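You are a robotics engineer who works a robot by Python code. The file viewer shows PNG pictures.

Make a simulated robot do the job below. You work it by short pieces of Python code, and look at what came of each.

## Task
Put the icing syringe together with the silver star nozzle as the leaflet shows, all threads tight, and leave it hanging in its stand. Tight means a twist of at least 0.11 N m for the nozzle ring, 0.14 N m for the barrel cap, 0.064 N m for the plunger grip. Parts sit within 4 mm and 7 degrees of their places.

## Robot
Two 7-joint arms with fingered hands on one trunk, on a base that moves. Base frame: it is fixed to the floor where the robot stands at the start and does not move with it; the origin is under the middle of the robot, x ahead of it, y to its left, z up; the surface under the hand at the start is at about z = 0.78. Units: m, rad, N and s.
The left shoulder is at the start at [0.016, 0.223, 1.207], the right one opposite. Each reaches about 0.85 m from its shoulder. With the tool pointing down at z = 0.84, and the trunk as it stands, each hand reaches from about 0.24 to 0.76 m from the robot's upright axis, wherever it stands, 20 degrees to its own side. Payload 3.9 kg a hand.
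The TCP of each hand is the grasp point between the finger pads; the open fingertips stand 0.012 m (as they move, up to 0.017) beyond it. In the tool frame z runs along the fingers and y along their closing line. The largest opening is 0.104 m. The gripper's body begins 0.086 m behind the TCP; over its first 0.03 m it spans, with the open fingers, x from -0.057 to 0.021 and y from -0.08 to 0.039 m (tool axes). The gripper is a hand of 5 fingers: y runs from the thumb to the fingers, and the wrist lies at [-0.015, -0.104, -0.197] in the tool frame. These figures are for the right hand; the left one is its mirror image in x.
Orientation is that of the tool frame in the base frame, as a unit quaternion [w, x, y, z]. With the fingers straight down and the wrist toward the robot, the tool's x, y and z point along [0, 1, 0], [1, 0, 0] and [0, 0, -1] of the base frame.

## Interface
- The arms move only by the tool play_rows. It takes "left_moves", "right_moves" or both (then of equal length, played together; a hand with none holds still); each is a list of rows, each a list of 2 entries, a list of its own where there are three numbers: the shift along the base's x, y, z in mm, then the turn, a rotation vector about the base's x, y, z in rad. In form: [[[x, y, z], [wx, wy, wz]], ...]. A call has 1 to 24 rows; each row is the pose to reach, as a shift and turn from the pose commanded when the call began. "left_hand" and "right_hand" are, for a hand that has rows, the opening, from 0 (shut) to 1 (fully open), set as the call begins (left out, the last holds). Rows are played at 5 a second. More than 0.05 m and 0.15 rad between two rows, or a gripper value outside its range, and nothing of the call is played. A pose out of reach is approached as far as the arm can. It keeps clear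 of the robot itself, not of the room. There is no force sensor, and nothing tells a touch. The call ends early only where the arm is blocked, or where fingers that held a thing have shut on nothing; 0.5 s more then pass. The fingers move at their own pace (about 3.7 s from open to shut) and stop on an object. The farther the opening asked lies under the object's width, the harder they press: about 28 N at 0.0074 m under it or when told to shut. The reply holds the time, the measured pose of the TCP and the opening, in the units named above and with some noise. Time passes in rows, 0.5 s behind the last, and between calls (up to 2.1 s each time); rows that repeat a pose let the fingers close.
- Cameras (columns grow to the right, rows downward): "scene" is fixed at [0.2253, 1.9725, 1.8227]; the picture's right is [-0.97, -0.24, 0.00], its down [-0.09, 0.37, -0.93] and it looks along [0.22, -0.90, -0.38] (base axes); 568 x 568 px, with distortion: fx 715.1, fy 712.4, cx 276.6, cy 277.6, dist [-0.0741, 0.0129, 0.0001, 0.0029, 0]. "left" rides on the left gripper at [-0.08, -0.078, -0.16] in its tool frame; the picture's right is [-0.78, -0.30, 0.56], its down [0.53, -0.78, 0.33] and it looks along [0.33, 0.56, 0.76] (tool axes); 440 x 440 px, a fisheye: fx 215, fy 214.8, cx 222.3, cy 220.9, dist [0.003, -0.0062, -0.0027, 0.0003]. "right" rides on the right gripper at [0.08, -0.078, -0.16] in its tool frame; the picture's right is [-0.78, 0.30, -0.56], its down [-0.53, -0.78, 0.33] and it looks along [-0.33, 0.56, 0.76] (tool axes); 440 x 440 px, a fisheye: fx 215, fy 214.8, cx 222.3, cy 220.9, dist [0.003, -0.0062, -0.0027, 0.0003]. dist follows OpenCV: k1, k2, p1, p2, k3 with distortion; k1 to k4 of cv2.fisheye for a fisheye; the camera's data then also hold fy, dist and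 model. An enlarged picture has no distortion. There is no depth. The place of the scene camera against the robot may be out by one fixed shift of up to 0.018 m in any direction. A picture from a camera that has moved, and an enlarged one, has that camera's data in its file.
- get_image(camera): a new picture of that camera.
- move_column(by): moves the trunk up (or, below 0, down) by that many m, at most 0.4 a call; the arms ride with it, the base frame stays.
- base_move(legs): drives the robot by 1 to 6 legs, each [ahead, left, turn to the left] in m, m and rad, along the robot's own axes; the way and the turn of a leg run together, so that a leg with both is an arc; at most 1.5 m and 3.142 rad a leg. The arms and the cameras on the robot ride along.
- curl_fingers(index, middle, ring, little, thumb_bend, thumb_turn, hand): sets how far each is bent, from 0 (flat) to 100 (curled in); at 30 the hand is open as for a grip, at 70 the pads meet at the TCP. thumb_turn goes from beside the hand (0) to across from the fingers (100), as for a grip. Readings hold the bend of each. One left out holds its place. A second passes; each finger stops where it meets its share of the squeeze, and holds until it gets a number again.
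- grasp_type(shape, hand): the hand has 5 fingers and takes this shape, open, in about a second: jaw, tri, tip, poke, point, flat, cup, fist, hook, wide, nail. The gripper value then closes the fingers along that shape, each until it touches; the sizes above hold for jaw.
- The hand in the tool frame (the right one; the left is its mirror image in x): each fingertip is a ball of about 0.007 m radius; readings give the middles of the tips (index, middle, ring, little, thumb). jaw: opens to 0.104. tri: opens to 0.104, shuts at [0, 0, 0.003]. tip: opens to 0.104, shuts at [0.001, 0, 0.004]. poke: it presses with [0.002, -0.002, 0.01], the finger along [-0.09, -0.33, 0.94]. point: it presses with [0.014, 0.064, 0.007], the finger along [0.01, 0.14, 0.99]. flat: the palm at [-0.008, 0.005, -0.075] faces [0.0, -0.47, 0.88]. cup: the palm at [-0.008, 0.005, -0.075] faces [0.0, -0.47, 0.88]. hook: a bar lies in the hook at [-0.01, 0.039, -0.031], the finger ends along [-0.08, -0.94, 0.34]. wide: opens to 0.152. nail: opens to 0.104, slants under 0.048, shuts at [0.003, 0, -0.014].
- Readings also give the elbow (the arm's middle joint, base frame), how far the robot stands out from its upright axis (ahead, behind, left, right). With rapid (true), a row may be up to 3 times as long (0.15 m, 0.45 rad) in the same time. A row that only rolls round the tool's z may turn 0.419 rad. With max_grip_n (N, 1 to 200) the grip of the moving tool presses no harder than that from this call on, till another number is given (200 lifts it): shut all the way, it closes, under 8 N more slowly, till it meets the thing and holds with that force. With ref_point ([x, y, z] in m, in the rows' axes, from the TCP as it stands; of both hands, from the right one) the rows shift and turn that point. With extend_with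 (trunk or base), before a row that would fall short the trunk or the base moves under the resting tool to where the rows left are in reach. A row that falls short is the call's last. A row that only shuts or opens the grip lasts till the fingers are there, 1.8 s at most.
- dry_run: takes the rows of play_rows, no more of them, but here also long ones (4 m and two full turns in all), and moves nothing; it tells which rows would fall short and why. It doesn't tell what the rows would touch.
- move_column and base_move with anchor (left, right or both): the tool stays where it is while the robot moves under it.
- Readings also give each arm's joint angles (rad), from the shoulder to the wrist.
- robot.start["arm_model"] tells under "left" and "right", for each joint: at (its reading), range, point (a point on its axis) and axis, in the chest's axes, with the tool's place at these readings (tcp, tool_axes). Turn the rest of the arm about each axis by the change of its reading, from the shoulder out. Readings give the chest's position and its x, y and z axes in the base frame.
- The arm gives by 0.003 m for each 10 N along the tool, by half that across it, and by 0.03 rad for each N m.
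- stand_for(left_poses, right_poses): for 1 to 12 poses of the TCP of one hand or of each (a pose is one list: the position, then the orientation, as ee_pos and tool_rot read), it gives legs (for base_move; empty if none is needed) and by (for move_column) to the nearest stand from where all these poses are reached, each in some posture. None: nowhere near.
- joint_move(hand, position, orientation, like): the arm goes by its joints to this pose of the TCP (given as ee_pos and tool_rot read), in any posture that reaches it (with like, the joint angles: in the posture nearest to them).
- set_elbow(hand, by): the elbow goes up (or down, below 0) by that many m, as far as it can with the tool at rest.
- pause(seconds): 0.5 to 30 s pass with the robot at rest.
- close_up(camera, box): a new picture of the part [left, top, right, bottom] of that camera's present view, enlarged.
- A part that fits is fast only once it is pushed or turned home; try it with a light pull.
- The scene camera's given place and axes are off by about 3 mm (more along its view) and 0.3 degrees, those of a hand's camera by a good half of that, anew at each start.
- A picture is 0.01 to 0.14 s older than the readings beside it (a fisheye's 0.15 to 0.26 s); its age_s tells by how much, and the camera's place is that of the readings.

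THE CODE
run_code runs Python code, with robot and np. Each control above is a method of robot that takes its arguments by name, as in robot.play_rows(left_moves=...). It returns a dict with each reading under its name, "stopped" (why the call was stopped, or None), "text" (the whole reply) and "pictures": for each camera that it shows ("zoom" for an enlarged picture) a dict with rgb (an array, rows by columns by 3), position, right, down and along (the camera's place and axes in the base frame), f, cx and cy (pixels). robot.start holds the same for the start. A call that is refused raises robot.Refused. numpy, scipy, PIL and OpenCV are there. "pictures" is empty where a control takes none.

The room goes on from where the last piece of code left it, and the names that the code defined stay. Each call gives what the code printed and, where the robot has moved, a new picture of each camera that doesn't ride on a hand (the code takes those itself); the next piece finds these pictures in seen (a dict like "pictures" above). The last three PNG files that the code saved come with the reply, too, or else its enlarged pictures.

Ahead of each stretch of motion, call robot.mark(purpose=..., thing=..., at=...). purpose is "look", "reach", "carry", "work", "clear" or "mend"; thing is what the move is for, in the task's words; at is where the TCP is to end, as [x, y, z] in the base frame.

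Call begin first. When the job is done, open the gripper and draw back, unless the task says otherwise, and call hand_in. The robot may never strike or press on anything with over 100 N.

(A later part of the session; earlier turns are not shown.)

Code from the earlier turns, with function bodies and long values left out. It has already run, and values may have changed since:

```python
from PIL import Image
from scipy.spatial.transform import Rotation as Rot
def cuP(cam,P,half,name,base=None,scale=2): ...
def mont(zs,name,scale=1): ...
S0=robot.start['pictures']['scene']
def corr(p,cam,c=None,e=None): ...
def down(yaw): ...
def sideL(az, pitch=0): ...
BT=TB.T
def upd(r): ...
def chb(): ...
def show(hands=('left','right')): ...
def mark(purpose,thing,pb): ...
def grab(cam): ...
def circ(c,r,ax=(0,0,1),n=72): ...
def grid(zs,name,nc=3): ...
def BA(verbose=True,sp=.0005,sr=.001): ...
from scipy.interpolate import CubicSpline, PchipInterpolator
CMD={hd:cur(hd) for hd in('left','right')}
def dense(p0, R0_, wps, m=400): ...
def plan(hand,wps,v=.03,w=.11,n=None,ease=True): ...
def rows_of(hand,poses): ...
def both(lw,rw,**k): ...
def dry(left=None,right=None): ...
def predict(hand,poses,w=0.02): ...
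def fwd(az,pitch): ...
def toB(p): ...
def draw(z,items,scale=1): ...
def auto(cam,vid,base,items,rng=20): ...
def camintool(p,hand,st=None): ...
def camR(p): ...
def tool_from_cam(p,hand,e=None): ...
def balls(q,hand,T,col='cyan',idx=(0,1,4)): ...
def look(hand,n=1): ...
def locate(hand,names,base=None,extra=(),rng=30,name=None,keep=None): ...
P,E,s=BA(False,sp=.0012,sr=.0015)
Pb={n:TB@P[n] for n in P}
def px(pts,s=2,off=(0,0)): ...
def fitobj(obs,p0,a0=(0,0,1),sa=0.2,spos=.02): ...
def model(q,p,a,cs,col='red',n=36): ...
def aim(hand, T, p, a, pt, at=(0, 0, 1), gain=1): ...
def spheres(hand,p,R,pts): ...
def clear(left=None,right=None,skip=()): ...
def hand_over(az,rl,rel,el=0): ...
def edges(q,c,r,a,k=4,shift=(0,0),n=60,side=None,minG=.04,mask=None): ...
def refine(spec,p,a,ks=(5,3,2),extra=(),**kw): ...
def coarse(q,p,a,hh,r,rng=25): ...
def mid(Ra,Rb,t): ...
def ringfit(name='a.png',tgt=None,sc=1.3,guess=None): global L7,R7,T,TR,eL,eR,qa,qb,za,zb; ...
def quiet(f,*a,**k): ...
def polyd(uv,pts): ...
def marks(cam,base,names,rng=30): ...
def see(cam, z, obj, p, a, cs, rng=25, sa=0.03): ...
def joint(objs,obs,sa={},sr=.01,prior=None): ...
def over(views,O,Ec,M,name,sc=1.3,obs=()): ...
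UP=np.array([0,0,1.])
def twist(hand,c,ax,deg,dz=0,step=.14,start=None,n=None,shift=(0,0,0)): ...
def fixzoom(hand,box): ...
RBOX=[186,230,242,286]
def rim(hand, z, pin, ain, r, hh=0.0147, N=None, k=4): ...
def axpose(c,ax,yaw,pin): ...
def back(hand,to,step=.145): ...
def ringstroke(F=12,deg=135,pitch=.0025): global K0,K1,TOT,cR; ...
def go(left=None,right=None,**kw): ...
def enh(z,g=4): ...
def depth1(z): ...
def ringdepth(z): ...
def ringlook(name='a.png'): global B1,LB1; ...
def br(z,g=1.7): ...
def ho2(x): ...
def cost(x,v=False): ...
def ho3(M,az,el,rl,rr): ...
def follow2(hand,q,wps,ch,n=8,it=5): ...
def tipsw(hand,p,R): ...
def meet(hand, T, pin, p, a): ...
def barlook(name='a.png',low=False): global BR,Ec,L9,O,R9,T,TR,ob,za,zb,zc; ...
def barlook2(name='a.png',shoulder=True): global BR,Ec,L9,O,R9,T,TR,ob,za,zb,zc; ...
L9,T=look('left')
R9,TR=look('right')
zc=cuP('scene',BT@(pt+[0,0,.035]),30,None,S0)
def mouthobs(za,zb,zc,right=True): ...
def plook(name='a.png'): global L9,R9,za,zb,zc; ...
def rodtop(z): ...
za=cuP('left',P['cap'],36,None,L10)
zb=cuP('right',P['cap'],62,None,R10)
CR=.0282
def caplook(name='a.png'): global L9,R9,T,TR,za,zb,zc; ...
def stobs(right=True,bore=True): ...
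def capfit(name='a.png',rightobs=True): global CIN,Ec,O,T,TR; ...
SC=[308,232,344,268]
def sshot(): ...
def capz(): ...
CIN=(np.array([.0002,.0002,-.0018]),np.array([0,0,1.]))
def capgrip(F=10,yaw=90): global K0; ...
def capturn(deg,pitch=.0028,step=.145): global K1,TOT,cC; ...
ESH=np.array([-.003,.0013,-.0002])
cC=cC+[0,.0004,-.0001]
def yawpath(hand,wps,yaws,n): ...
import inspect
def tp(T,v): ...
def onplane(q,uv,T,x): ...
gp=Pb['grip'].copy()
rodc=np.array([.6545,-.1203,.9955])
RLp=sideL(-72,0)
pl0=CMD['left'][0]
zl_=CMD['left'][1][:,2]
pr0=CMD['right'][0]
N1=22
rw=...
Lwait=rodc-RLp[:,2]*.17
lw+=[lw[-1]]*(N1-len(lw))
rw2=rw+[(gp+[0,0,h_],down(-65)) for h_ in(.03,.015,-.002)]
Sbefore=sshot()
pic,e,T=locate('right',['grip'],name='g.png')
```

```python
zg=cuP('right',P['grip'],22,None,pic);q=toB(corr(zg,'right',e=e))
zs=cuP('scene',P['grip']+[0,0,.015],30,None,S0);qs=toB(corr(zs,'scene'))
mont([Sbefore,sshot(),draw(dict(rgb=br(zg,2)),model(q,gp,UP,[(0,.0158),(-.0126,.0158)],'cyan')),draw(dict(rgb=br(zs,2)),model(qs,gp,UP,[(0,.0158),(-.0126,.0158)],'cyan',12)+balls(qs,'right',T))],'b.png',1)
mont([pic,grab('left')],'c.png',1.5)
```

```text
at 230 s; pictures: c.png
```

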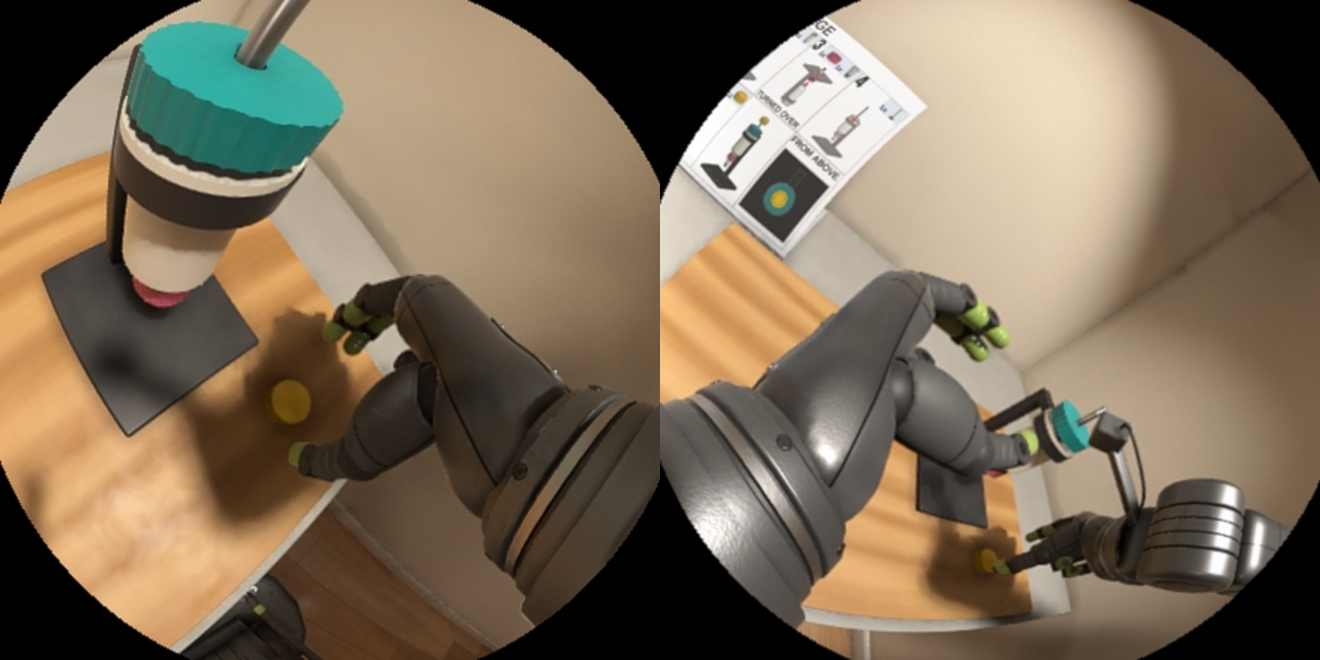

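```python
zL=cuP('left',P['grip']+[0,0,.02],25,None);qL=toB(corr(zL,'left'))
grid([Sbefore['rgb'],sshot()['rgb'],draw(dict(rgb=br(zg,2)),model(q,gp,UP,[(0,.0158),(-.0126,.0158)],'cyan')),draw(dict(rgb=br(zs,2)),model(qs,gp,UP,[(0,.0158),(-.0126,.0158)],'cyan',12)+balls(qs,'right',T)),draw(dict(rgb=br(zL,1.5)),model(qL,gp,UP,[(0,.0158),(-.0126,.0158)],'cyan',12)+balls(qL,'right',T)),fixzoom('right',[70,10,240,180])['rgb']],'b.png')
```

```text
at 230 s; pictures: b.png
```

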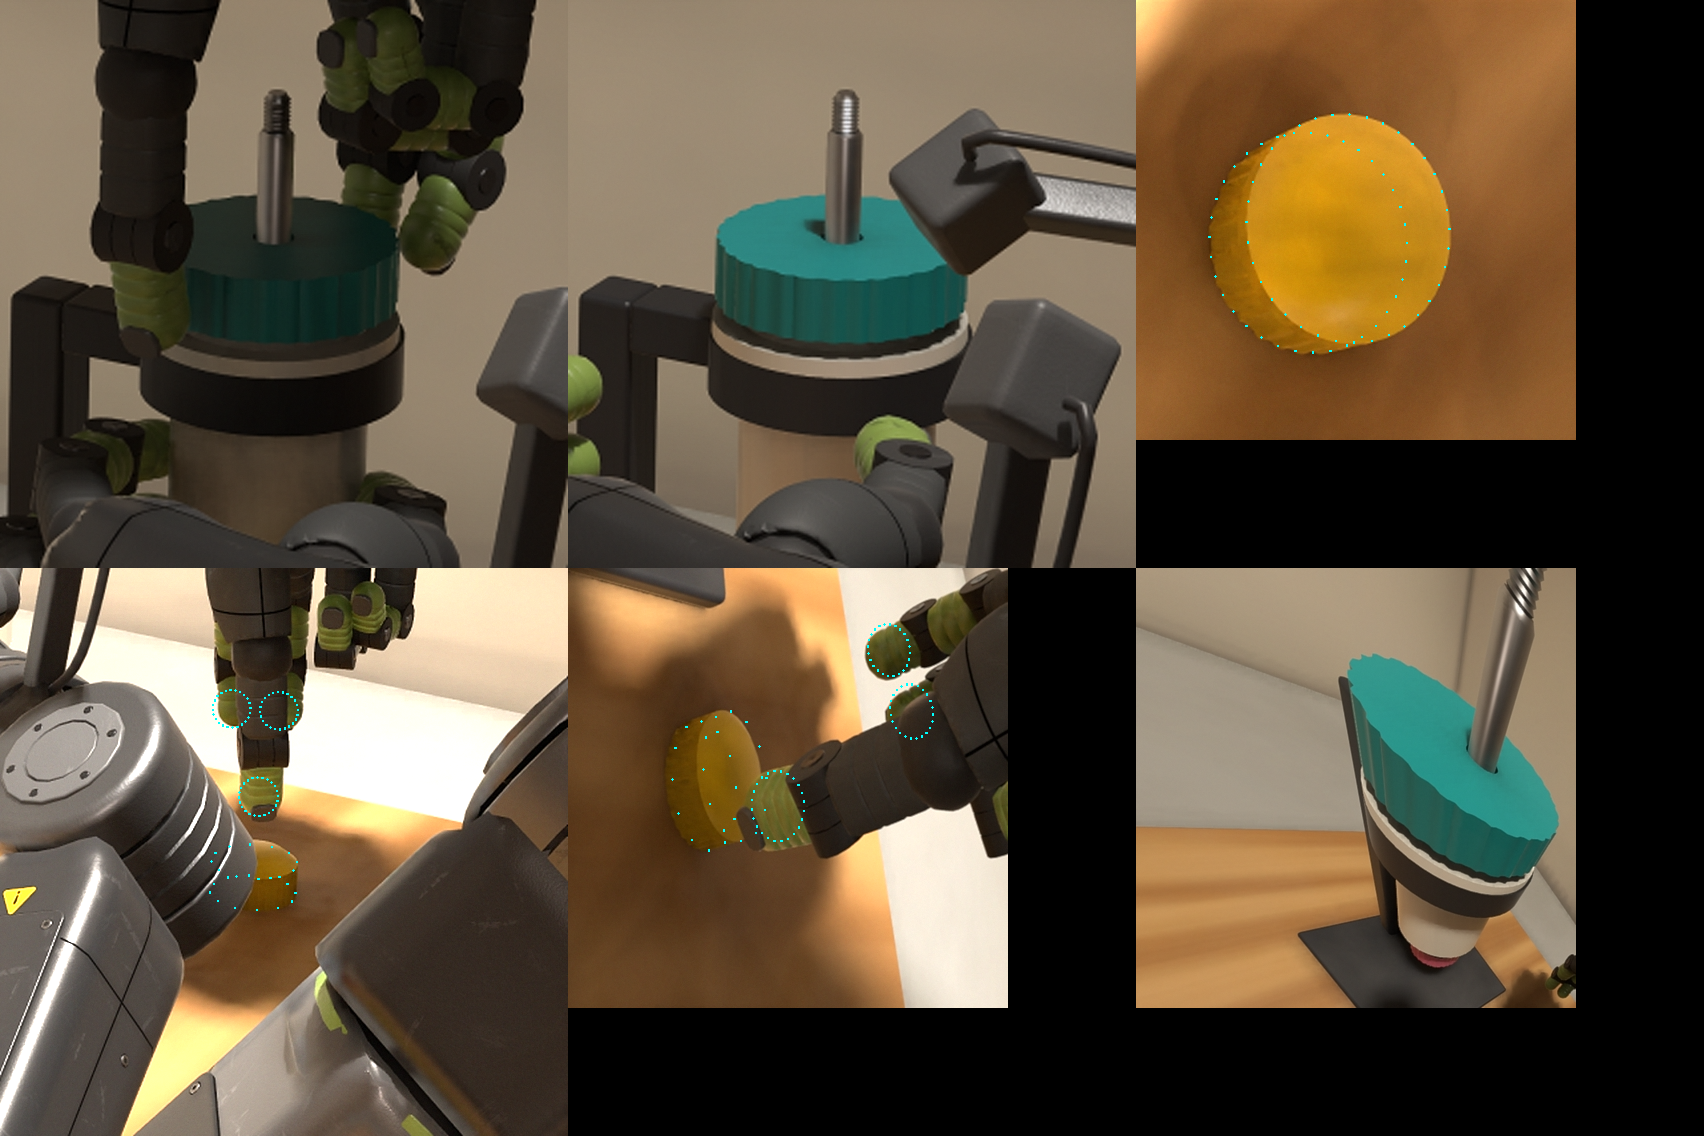

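```python
tg=meet('right',T,[.0002,-.0003,.0002],gp,-UP)
print((tg[0]-gp)*1000)
go(right=plan('right',[tg],n=5),right_hand=.42)
pic,e,T=locate('right',['grip'])
print('cam TCP - CMD',((T[0]-CMD['right'][0])*1000).round(1),'grip in tool',(T[1].T@(gp-T[0])*1000).round(1),(T[1].T@UP).round(3))
zg=cuP('right',P['grip'],35,None,pic);q=toB(corr(zg,'right',e=e))
zs=cuP('scene',P['grip']+[0,0,.005],20,None,S0);qs=toB(corr(zs,'scene'))
zL=cuP('left',P['grip']+[0,0,.005],25,None);qL=toB(corr(zL,'left'))
GM=[(0,.0158),(-.0126,.0158)]
grid([draw(dict(rgb=br(zg,2)),model(q,gp,UP,GM,'cyan')+balls(q,'right',T)),draw(dict(rgb=br(zs,2)),model(qs,gp,UP,GM,'cyan',12)+balls(qs,'right',T)),draw(dict(rgb=br(zL,1.8)),model(qL,gp,UP,GM,'cyan',12)+balls(qL,'right',T))],'b.png')
```

```text
[-1.1739 -1.6614 -2.2649]
r m-c [0.2 2.2 1. ] [-11.4   2.2  -3.1] w 0.043 el [ 0.33 -0.29  1.14] [1.047, -1.396]
  grip [-8.7 26.9] 1.01 0.41 ;
  e [ 0.9 -3.   0.2  0.6  0.4 -0.1] res [ 0.1 -0.1]
cam TCP - CMD [1.2 1.1 2.4] grip in tool [ 0.2 -0.6  0.1] [-0.002  0.008 -1.   ]
at 231 s; pictures: scene, b.png
```

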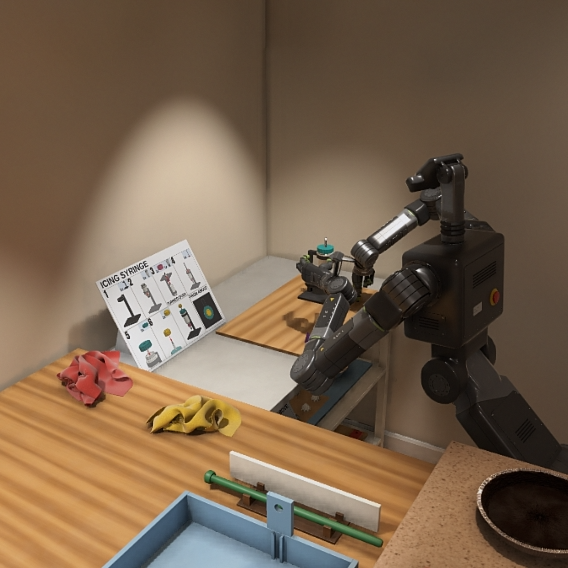

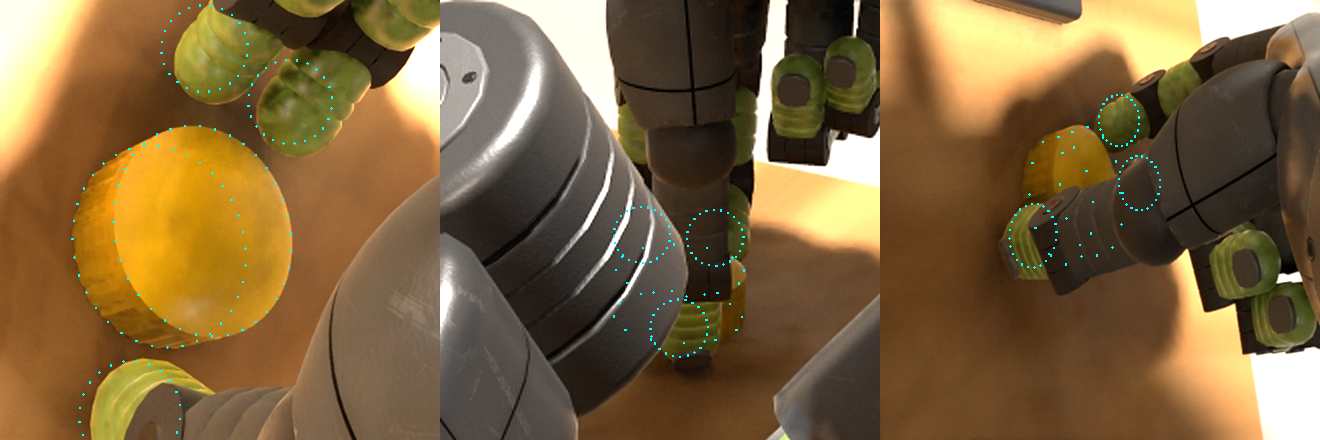

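```python
go(right=[(CMD['right'][0]+[0,0,-.0005],CMD['right'][1])],right_hand=0,max_grip_n=12)
upd(robot.grasp_type(shape='tip',hand='left'))
show(['left','right'])
GR=.0158
G0=fixzoom('right',RBOX)
def ginhand(z):
    q=toB(corr(z,'right'));Tt=tool_from_cam(z,'right');p=Tt[0]+Tt[1]@np.array([.0004,-.0004,-.0004]);a=-Tt[1][:,2]
    p=quiet(coarse,q,p,a,0,GR,20);p,a=quiet(refine,[(q,0,GR),(q,-.0126,GR,1)],p,a,sa=.02,spos=.003)
    print('grip in tool',(Tt[1].T@(p-Tt[0])*1000).round(1),(Tt[1].T@a).round(3))
    return draw(dict(rgb=br(z,1.8)),model(q,p,a,GM,'cyan')+balls(q,'right',Tt))
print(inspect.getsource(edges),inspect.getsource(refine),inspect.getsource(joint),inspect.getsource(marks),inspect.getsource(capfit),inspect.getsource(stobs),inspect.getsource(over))
grid([ginhand(G0),br(cuP('left',P['grip']+[0,0,.005],25,None),1.8),grab('left')['rgb']],'b.png')
```

```text
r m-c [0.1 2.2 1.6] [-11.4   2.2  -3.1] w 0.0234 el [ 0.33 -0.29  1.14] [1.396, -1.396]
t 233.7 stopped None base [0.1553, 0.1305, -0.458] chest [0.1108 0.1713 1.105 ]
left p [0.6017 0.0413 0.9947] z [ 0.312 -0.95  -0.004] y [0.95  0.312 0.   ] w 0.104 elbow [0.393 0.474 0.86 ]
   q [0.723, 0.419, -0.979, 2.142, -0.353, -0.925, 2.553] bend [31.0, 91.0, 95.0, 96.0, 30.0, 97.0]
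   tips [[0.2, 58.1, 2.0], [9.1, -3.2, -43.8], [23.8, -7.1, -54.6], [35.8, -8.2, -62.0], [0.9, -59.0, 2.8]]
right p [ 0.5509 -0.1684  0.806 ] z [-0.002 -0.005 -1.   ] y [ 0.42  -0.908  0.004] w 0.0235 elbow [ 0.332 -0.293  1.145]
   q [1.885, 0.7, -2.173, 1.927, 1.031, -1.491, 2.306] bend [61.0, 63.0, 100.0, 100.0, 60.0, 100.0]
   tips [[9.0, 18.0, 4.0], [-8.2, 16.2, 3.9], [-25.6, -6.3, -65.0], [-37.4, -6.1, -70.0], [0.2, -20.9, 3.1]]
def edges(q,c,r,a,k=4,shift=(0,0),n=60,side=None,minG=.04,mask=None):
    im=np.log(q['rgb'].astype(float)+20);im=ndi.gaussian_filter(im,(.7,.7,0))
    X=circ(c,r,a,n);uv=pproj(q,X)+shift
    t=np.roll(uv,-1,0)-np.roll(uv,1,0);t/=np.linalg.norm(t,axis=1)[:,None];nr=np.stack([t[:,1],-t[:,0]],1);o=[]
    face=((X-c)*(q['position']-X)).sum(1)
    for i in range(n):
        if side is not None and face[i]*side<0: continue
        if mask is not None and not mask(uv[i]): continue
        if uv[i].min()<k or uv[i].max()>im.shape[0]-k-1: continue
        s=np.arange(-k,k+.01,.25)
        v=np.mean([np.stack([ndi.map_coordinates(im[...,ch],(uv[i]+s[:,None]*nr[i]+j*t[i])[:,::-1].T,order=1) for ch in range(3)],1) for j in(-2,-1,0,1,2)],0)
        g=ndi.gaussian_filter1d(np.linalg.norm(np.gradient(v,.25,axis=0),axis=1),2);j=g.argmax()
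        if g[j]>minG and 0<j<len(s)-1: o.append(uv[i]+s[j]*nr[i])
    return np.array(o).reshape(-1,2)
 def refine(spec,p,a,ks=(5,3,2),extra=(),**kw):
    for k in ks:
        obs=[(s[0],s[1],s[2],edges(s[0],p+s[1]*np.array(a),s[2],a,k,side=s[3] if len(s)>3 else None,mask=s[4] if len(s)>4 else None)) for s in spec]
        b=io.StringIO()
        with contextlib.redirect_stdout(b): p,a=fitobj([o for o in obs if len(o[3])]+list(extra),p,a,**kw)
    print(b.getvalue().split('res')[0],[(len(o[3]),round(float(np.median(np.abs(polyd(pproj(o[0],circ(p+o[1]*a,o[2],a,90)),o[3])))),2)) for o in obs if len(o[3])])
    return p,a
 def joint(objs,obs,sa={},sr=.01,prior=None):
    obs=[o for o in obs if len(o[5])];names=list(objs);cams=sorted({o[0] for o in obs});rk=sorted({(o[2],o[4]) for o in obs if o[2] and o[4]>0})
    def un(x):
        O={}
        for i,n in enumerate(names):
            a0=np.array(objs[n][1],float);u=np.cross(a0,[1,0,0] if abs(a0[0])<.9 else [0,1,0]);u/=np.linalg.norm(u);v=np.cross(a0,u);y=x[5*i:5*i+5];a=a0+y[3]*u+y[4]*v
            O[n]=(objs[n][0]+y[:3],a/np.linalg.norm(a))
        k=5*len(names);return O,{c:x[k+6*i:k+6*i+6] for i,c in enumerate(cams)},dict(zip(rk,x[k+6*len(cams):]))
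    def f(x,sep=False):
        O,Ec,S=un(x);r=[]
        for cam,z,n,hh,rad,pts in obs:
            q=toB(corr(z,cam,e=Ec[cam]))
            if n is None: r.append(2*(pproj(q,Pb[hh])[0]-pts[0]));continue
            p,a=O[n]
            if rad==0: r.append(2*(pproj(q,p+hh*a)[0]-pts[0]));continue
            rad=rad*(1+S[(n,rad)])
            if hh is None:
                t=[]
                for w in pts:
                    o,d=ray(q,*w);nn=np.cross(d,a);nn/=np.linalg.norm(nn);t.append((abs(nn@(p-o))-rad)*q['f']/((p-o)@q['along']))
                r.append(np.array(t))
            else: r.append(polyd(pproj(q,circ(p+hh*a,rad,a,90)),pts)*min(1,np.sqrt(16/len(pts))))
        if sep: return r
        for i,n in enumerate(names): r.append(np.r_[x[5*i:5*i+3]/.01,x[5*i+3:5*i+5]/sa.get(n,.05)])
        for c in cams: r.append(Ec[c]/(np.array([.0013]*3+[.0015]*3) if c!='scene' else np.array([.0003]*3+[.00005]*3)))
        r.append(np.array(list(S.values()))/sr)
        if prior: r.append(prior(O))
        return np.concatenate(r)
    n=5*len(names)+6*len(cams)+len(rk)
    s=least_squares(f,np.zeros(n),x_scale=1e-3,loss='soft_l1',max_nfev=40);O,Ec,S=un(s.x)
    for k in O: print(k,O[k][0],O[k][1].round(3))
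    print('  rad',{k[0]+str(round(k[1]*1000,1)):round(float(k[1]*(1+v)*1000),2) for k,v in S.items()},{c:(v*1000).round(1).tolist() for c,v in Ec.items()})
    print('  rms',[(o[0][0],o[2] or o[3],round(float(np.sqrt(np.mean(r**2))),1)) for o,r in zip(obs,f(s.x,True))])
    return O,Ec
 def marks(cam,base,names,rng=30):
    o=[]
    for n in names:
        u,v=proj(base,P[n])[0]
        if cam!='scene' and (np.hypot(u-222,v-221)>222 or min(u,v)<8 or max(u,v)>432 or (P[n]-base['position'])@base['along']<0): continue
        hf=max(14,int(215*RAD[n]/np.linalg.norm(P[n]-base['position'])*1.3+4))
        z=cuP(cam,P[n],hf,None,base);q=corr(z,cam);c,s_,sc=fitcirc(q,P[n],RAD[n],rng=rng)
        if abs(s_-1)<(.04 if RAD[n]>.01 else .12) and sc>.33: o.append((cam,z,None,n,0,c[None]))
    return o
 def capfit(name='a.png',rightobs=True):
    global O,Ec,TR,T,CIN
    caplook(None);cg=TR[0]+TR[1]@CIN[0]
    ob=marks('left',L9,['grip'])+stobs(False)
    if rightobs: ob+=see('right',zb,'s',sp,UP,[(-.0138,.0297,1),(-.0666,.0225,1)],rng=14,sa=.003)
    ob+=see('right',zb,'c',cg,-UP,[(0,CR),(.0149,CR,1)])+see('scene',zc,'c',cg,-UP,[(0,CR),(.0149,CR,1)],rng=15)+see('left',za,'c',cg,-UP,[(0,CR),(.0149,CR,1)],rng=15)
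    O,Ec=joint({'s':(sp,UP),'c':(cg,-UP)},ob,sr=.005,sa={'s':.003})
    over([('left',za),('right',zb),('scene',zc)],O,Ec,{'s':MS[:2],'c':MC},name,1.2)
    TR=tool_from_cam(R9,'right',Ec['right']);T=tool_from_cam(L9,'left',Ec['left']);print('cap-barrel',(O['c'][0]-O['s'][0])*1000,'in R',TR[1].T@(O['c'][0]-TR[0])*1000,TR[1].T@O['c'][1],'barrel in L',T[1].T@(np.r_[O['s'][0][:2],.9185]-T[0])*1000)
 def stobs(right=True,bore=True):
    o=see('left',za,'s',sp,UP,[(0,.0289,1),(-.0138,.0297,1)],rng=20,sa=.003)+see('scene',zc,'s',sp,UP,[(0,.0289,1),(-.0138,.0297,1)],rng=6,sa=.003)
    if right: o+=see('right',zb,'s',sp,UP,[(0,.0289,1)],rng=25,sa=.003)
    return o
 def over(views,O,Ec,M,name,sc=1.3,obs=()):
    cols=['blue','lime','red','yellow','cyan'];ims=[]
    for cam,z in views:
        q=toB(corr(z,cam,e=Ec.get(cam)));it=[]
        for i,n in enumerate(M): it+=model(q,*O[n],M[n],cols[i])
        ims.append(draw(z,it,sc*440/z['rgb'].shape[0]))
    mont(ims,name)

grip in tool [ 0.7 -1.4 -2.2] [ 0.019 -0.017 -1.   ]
at 234 s; pictures: scene, b.png
```

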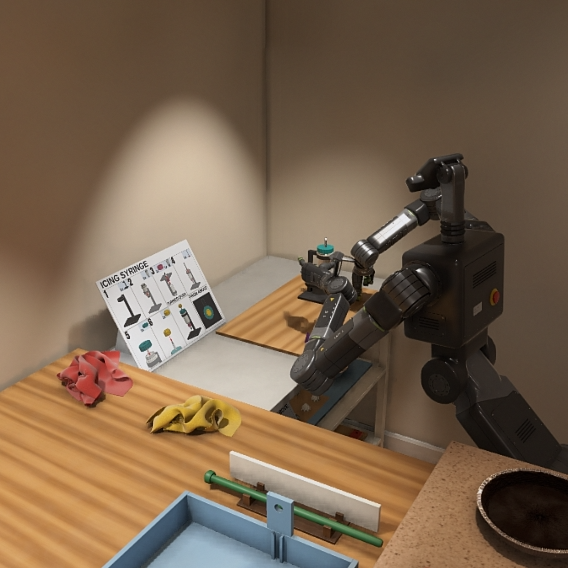

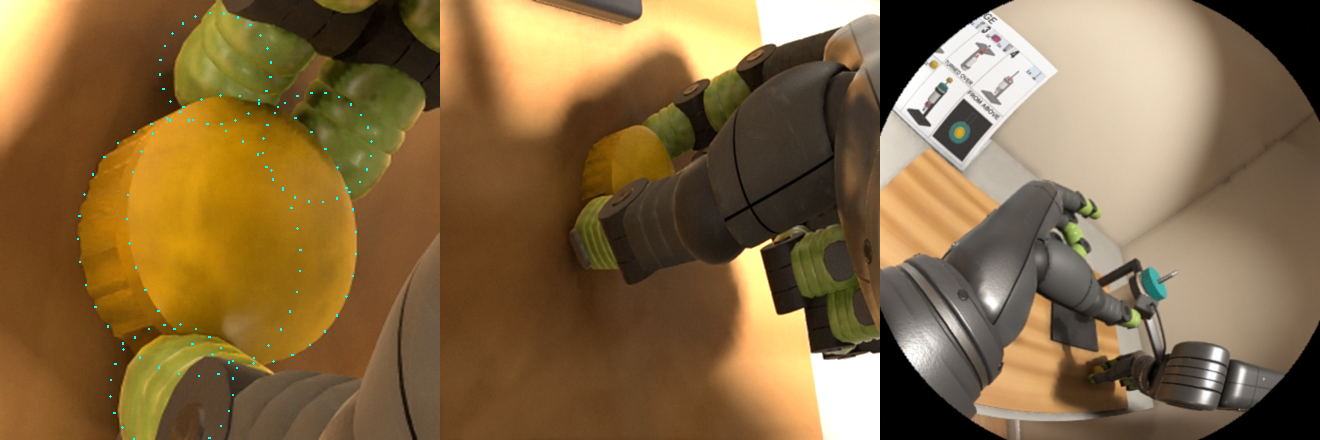

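```python
pr0=CMD['right'][0];N2=32
Rh=np.array([.6545,-.1203,1.045])
rw=yawpath('right',[pr0+[0,0,.08],pr0+[0,0,.15],np.array([.56,-.14,1.05]),np.array([.60,-.115,1.085]),Rh+[0,0,.04],Rh],[(.28,-65),(.45,-42),(.93,85),(1,90)],N2)
Lpre=rodc-RLp[:,2]*.04+[0,0,.001]
lw=[CMD['left']]*18+plan('left',[(Lpre,RLp)],n=N2-18)
ang=[np.linalg.norm(Rot.from_matrix(b[1]@a[1].T).as_rotvec()) for a,b in zip([CMD['right']]+rw[:-1],rw)]
print(np.c_[np.array([p for p,R in rw]),[np.degrees(np.arctan2(R[1,1],R[0,1])) for p,R in rw],ang].round(3))
clear(left=lw,right=rw,skip=('grip',));predict('right',rw,0);predict('left',lw,0)
print(cC,CIN,ESH)
```

```text
[[  0.551  -0.171   0.81  -65.      0.006]
 [  0.551  -0.171   0.821 -65.      0.   ]
 [  0.551  -0.171   0.834 -65.      0.   ]
 [  0.551  -0.171   0.846 -65.      0.   ]
 [  0.551  -0.171   0.859 -65.      0.   ]
 [  0.551  -0.171   0.872 -65.      0.   ]
 [  0.551  -0.171   0.884 -65.      0.   ]
 [  0.551  -0.171   0.897 -65.      0.   ]
 [  0.551  -0.171   0.91  -64.998   0.   ]
 [  0.551  -0.171   0.922 -63.655   0.023]
 [  0.551  -0.17    0.935 -60.267   0.059]
 [  0.551  -0.168   0.948 -55.468   0.084]
 [  0.552  -0.166   0.96  -49.895   0.097]
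 [  0.553  -0.164   0.973 -44.182   0.1  ]
 [  0.554  -0.16    0.985 -38.555   0.098]
 [  0.555  -0.157   0.997 -31.779   0.118]
 [  0.556  -0.153   1.009 -23.892   0.138]
 [  0.558  -0.149   1.021 -15.099   0.153]
 [  0.561  -0.145   1.033  -5.607   0.166]
 [  0.564  -0.14    1.044   4.375   0.174]
 [  0.569  -0.135   1.054  14.642   0.179]
 [  0.576  -0.13    1.064  24.987   0.181]
 [  0.585  -0.125   1.071  35.201   0.178]
 [  0.595  -0.121   1.078  45.079   0.172]
 [  0.606  -0.118   1.082  54.414   0.163]
 [  0.619  -0.117   1.085  62.998   0.15 ]
 [  0.632  -0.118   1.085  70.624   0.133]
 [  0.643  -0.119   1.08   77.086   0.113]
 [  0.65   -0.12    1.07   82.176   0.089]
 [  0.654  -0.12    1.058  85.715   0.062]
 [  0.654  -0.12    1.049  88.212   0.044]
 [  0.654  -0.12    1.045  90.      0.031]]
{'l:table': (18, 11, 0), 'l:stand': (35, 10, 31), 'l:hung': (37, 10, 31), 'l:body': (43, 10, 31), 'r:wall': (5, 11, 19), 'r:table': (34, 3, 0), 'r:stand': (30, 8, 0), 'r:hung': (28, 8, 0), 'r:rod': (51, 3, 17), 'r:body': (37, 8, 0), 'hands': (54, 3, 31)}
   left n 32 err/margin/travel [0.    0.231 1.27 ] q [ 0.61 -0.17 -0.71  1.69 -0.4  -0.7   2.09]
   right n 32 err/margin/travel [0.    0.239 4.719] q [ 1.82  0.48 -1.3   0.75  2.07 -1.77 -1.3 ]
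right n 32 err 0.0 margin 0.32 elbow min [ 0.221 -0.344  1.147] end [ 0.374 -0.236  1.175] wrist min [ 0.453 -0.225  1.007] end [ 0.67  -0.225  1.242] q [ 1.92  0.49 -1.6   0.75  2.3  -1.68 -1.36]
left n 32 err 0.0 margin 0.38 elbow min [0.391 0.348 0.858] end [0.417 0.348 0.872] wrist min [0.442 0.073 0.981] end [0.482 0.073 0.982] q [ 0.87  0.05 -1.03  1.69 -0.44 -0.86  2.58]
[ 0.6585 -0.1212  0.9777] (array([ 0.0002,  0.0002, -0.0018]), array([0., 0., 1.])) [-0.003   0.0013 -0.0002]
at 234 s; pictures: none, as the robot has not moved
```

```python
def path2(hand,wps,yk,v=.025,w=.135):
    # yaw given over the share of path length; rows spaced by both limits
    ps=plan(hand,[(x,None) for x in wps],n=300,ease=False);pp=np.array([CMD[hand][0]]+[p for p,R in ps]);s=np.linspace(0,1,301)
    y=PchipInterpolator([a for a,b in yk],[b for a,b in yk])(s)
    ds=(((np.linalg.norm(np.diff(pp,axis=0),axis=1)/v)**4+(np.abs(np.radians(np.diff(y)))/w)**4)**.25);S=np.r_[0,np.cumsum(ds)]
    n=int(np.ceil(S[-1]))+2;wt=np.ones(n);wt[0]=.4;wt[1]=.8;wt[-2]=.7;wt[-1]=.3;t=np.cumsum(wt)/wt.sum()*S[-1]
    return [(np.array([np.interp(u,S,pp[:,i]) for i in range(3)]),down(float(np.interp(u,S,y)))) for u in t]
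Rh=np.array([.6580,-.1210,1.043])
rw=path2('right',[pr0+[0,0,.08],pr0+[0,0,.15],np.array([.555,-.135,1.045]),np.array([.60,-.095,1.085]),Rh+[0,.005,.04],Rh],[(0,-65),(.45,-65),(.62,-45),(.9,70),(1,90)])
N2=len(rw);lw=[CMD['left']]*(N2-11)+plan('left',[(Lpre,RLp)],n=11)
ang=[np.linalg.norm(Rot.from_matrix(b[1]@a[1].T).as_rotvec()) for a,b in zip([CMD['right']]+rw[:-1],rw)]
print(np.c_[np.array([p for p,R in rw]),[np.degrees(np.arctan2(R[1,1],R[0,1])) for p,R in rw],ang].round(3))
clear(left=lw,right=rw,skip=('grip',));predict('right',rw,0)
dry(left=lw,right=rw)
```

```text
[[  0.551  -0.171   0.814 -65.      0.006]
 [  0.551  -0.171   0.833 -65.      0.   ]
 [  0.551  -0.171   0.857 -65.      0.   ]
 [  0.551  -0.171   0.881 -65.      0.   ]
 [  0.551  -0.171   0.905 -65.      0.   ]
 [  0.551  -0.17    0.93  -65.      0.   ]
 [  0.551  -0.167   0.953 -65.      0.   ]
 [  0.552  -0.161   0.977 -65.      0.   ]
 [  0.553  -0.153   0.999 -63.002   0.035]
 [  0.555  -0.145   1.018 -56.971   0.105]
 [  0.558  -0.138   1.033 -50.07    0.12 ]
 [  0.563  -0.13    1.046 -42.989   0.124]
 [  0.568  -0.125   1.054 -35.623   0.129]
 [  0.572  -0.12    1.059 -28.204   0.129]
 [  0.576  -0.116   1.064 -20.772   0.13 ]
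 [  0.58   -0.113   1.067 -13.336   0.13 ]
 [  0.585  -0.109   1.071  -5.897   0.13 ]
 [  0.589  -0.107   1.074   1.543   0.13 ]
 [  0.594  -0.105   1.076   8.984   0.13 ]
 [  0.599  -0.103   1.079  16.424   0.13 ]
 [  0.605  -0.102   1.081  23.865   0.13 ]
 [  0.61   -0.102   1.082  31.305   0.13 ]
 [  0.616  -0.102   1.083  38.745   0.13 ]
 [  0.622  -0.104   1.084  46.183   0.13 ]
 [  0.629  -0.106   1.084  53.617   0.13 ]
 [  0.636  -0.108   1.083  61.044   0.13 ]
 [  0.644  -0.111   1.08   68.449   0.129]
 [  0.652  -0.115   1.072  75.784   0.128]
 [  0.656  -0.118   1.059  83.023   0.126]
 [  0.658  -0.12    1.048  87.957   0.086]
 [  0.658  -0.121   1.043  90.      0.036]]
{'l:table': (18, 11, 0), 'l:stand': (35, 10, 30), 'l:hung': (37, 10, 30), 'l:body': (43, 10, 30), 'r:wall': (30, 11, 18), 'r:table': (38, 3, 0), 'r:stand': (31, 8, 0), 'r:hung': (28, 8, 0), 'r:rod': (52, 8, 1), 'r:body': (38, 8, 0), 'hands': (52, 3, 30)}
   left n 31 err/margin/travel [0.    0.229 1.299] q [ 0.6  -0.17 -0.71  1.69 -0.4  -0.7   2.09]
   right n 31 err/margin/travel [0.    0.214 4.739] q [ 1.81  0.46 -1.28  0.72  2.04 -1.78 -1.31]
right n 31 err 0.0 margin 0.29 elbow min [ 0.259 -0.322  1.149] end [ 0.379 -0.232  1.166] wrist min [ 0.473 -0.225  1.011] end [ 0.673 -0.225  1.24 ] q [ 1.88  0.47 -1.5   0.72  2.22 -1.72 -1.35]
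dry: ['every row is in reach']
at 234 s; pictures: scene
```

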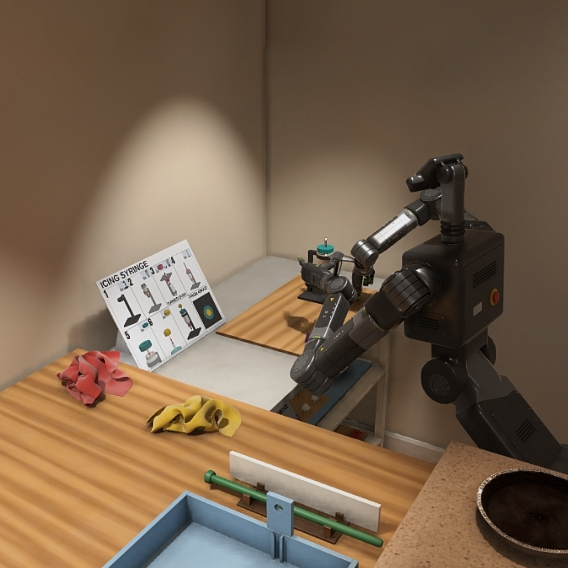

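```python
mark('carry','plunger grip',[.6545,-.1203,1.026])
go(left=lw,right=rw,left_hand=.24)
show(['left','right'])
def glook():
    global L9,R9,za,zb,zc
    L9=grab('left');R9=grab('right')
    za=cuP('left',BT@np.array([.6545,-.1203,1.005]),48,None,L9);zb=cuP('right',BT@np.array([.6545,-.1203,1.008]),50,None,R9);zc=sshot()
glook()
grid([br(za,1.6),br(zb,1.6),br(zc,1.6),ginhand(fixzoom('right',RBOX)),L9['rgb'],R9['rgb']],'b.png')
```

```text
l m-c [-0.3 -0.3 -0.8] [ 6.3 -0.1  3.1] w 0.024 el [0.39 0.47 0.86] [1.047, -1.92]
r m-c [-0.9  0.4  0.1] [ 3.  -5.6 -6.5] w 0.023 el [ 0.26 -0.31  1.23] [2.269, -2.618]
l m-c [ 0.4 -0.   0.7] [ 2.5 -1.3  3.1] w 0.024 el [0.42 0.35 0.87] [0.873, -1.92]
r m-c [ 0.1  1.3 -0.2] [14.4 -1.9 -3.9] w 0.023 el [ 0.38 -0.24  1.16] [3.665, -0.349]
t 240.9 stopped None base [0.1553, 0.1305, -0.458] chest [0.1119 0.1696 1.1064]
left p [ 0.6425 -0.0823  0.9972] z [ 0.312 -0.95  -0.002] y [0.95  0.312 0.002] w 0.024 elbow [0.417 0.347 0.872]
   q [0.866, 0.063, -1.035, 1.716, -0.442, -0.874, 2.571] bend [60.0, 93.0, 95.0, 96.0, 60.0, 100.0]
   tips [[-0.2, 19.8, 3.7], [9.8, -3.8, -47.1], [23.8, -7.1, -54.6], [37.3, -8.4, -62.1], [0.0, -21.4, 2.9]]
right p [ 0.6581 -0.1197  1.0428] z [ 0.002  0.014 -1.   ] y [0.004 1.    0.014] w 0.023 elbow [ 0.376 -0.238  1.162]
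   q [1.883, 0.489, -1.485, 0.761, 2.222, -1.705, -1.323] bend [61.0, 63.0, 100.0, 100.0, 60.0, 100.0]
   tips [[9.0, 18.0, 4.0], [-8.7, 17.1, 4.0], [-26.1, -4.0, -66.3], [-37.4, -5.1, -71.1], [0.2, -20.9, 3.1]]
grip in tool [-0.2 -0.7 -1.5] [ 0.006 -0.037 -0.999]
at 241 s; pictures: scene, b.png
```

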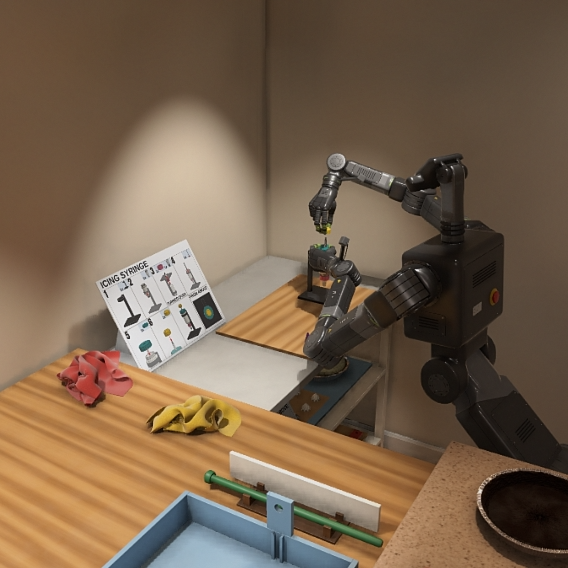

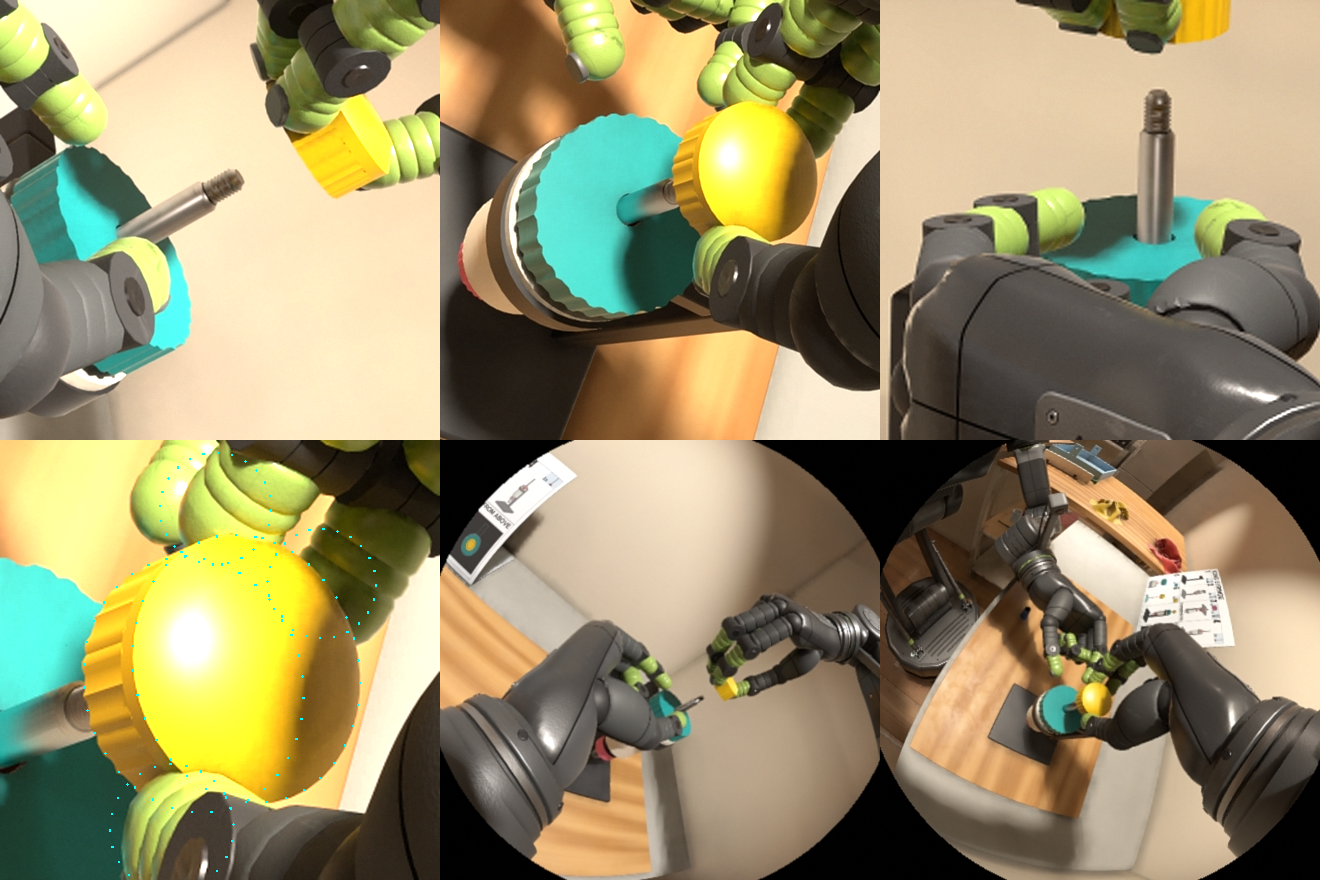

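```python
print(SC)
SG=[SC[0]+4,SC[1]-10,SC[2]-4,SC[3]-18]
def gshot(): return robot.close_up(camera='scene',box=SG)['pictures']['zoom']
zc=gshot();zt=cuP('left',BT@np.array([.6545,-.1203,1.02]),36,None,L9)
ct=np.array([.6548,-.1208,.983]);TR=tool_from_cam(R9,'right');g0=TR[0]+TR[1]@np.array([0,-.0007,-.0012])
ob=see('left',za,'c',ct,UP,[(0,CR),(-.0149,CR,1)],rng=25,sa=.005)+see('right',zb,'c',ct,UP,[(0,CR),(-.0149,CR,1)],rng=25,sa=.005)+see('scene',zc,'c',ct,UP,[(0,CR)],rng=6,sa=.003)
ob+=see('right',zb,'g',g0,UP,[(0,GR),(-.0126,GR,1)])+see('scene',zc,'g',g0,UP,[(-.0126,GR,1),(0,GR,1)],rng=0)+see('left',zt,'g',g0,UP,[(0,GR,1),(-.0126,GR,1)],rng=0)
O,Ec=joint({'c':(ct,UP),'g':(g0,UP)},ob,sr=.005,sa={'c':.005})
O['r']=(np.r_[O['c'][0][:2],1.0175],UP)
MM={'c':[(0,CR),(-.0149,CR)],'g':GM,'r':[(0,.0018),(-.0095,.0039)]}
over([('left',zt),('right',zb),('scene',zc)],O,Ec,MM,'a.png',1.45)
```

```text
[308, 232, 344, 268]
c [ 0.6546 -0.1187  0.983 ] [0.001 0.002 1.   ]
g [ 0.6566 -0.1196  1.0464] [ 0.029 -0.038  0.999]
  rad {'c28.2': 27.92, 'g15.8': 15.91} {'left': [0.0, -0.8, 2.1, 1.2, 9.1, -1.1], 'right': [-3.0, -0.3, 0.1, 0.1, 12.9, -0.8], 'scene': [0.0, -0.0, -0.0, -0.0, 0.0, -0.0]}
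  rms [('l', 'c', 0.6), ('l', 'c', 1.0), ('r', 'c', 0.7), ('r', 'c', 0.6), ('s', 'c', 1.4), ('r', 'g', 0.5), ('r', 'g', 1.3), ('s', 'g', 1.0), ('s', 'g', 0.9), ('l', 'g', 1.1), ('l', 'g', 0.9)]
at 241 s; pictures: a.png
```

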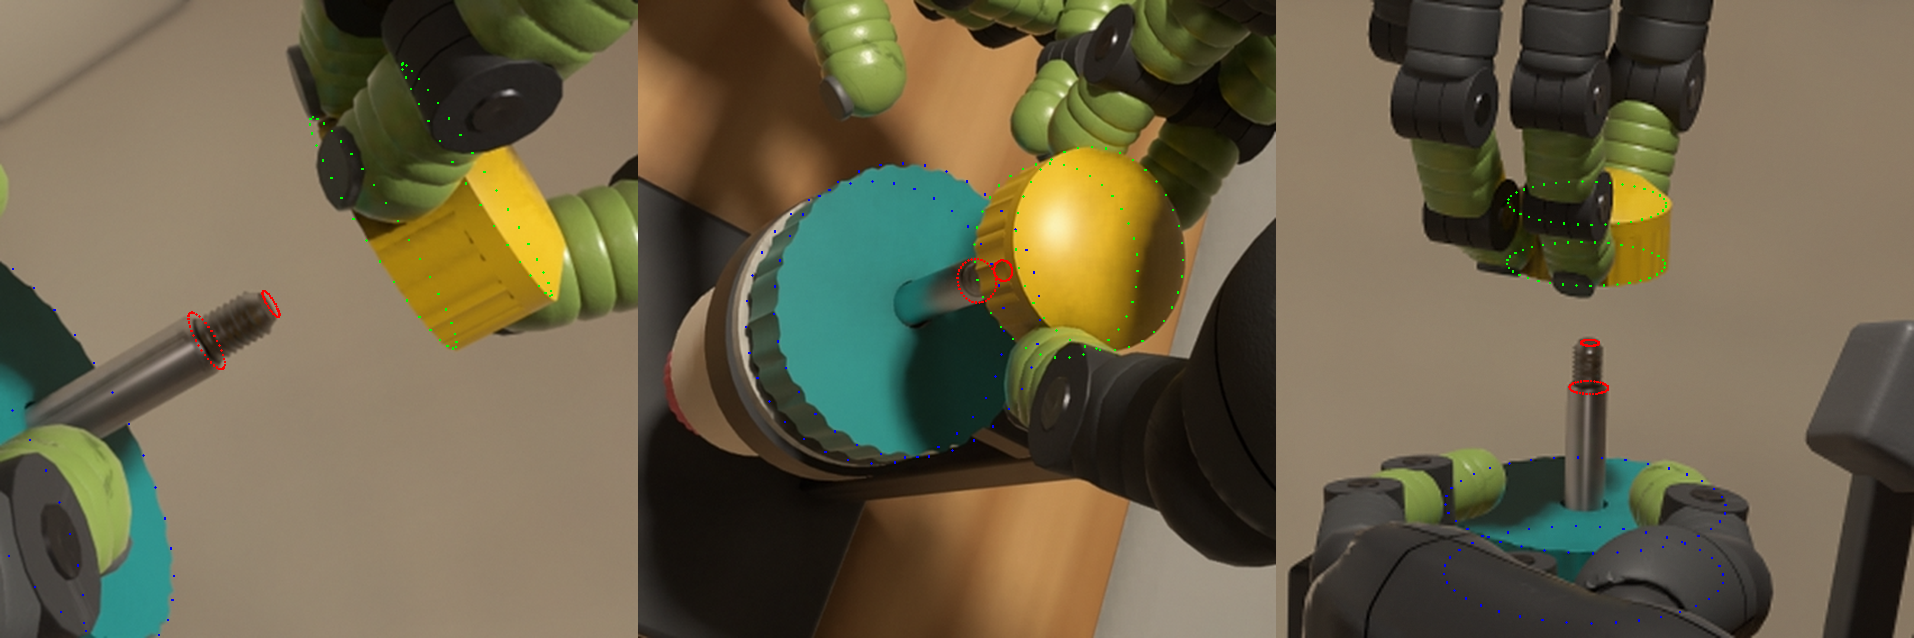

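```python
T=tool_from_cam(L9,'left',Ec['left']);TR=tool_from_cam(R9,'right',Ec['right'])
rc=np.r_[O['c'][0][:2],.9955]
print('L cam-CMD',((T[0]-CMD['left'][0])*1000).round(1),'rod in L',(T[1].T@(rc-T[0])*1000).round(1),(T[1].T@UP).round(3))
print('R cam-CMD',((TR[0]-CMD['right'][0])*1000).round(1),'grip in R',(TR[1].T@(O['g'][0]-TR[0])*1000).round(1),(TR[1].T@O['g'][1]).round(3))
ims=[]
for cam,z in[('left',za),('right',zb),('scene',zc)]:
    q=toB(corr(z,cam,e=Ec[cam]));ims.append(draw(z,balls(q,'left',T,'red',(0,4))+balls(q,'right',TR,'cyan'),620/z['rgb'].shape[0]))
G1=fixzoom('right',RBOX)
i2=[ginhand(zg),ginhand(G0),ginhand(G1)]
mont(ims,'a.png');A=np.array(Image.open('a.png'));mont([dict(rgb=br(zg,2)),dict(rgb=br(G0,2)),G1],'a.png',620/440);B=np.array(Image.open('a.png'))
w_=min(A.shape[1],B.shape[1]);Image.fromarray(np.vstack([A[:,:w_],B[:,:w_]])).save('a.png')
```

```text
L cam-CMD [ 2.9 -1.8 -0.4] rod in L [ 0.8 -1.7 35.9] [-1.     0.004  0.006]
R cam-CMD [-1.4  2.4  1.2] grip in R [ 0.  -1.  -2.2] [-0.039 -0.018 -0.999]
grip in tool [ 0.5 -0.9 -0.5] [ 0.001  0.008 -1.   ]
grip in tool [ 0.7 -1.4 -2.2] [ 0.019 -0.017 -1.   ]
grip in tool [-0.2 -0.7 -1.5] [ 0.006 -0.036 -0.999]
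at 241 s; pictures: a.png
```

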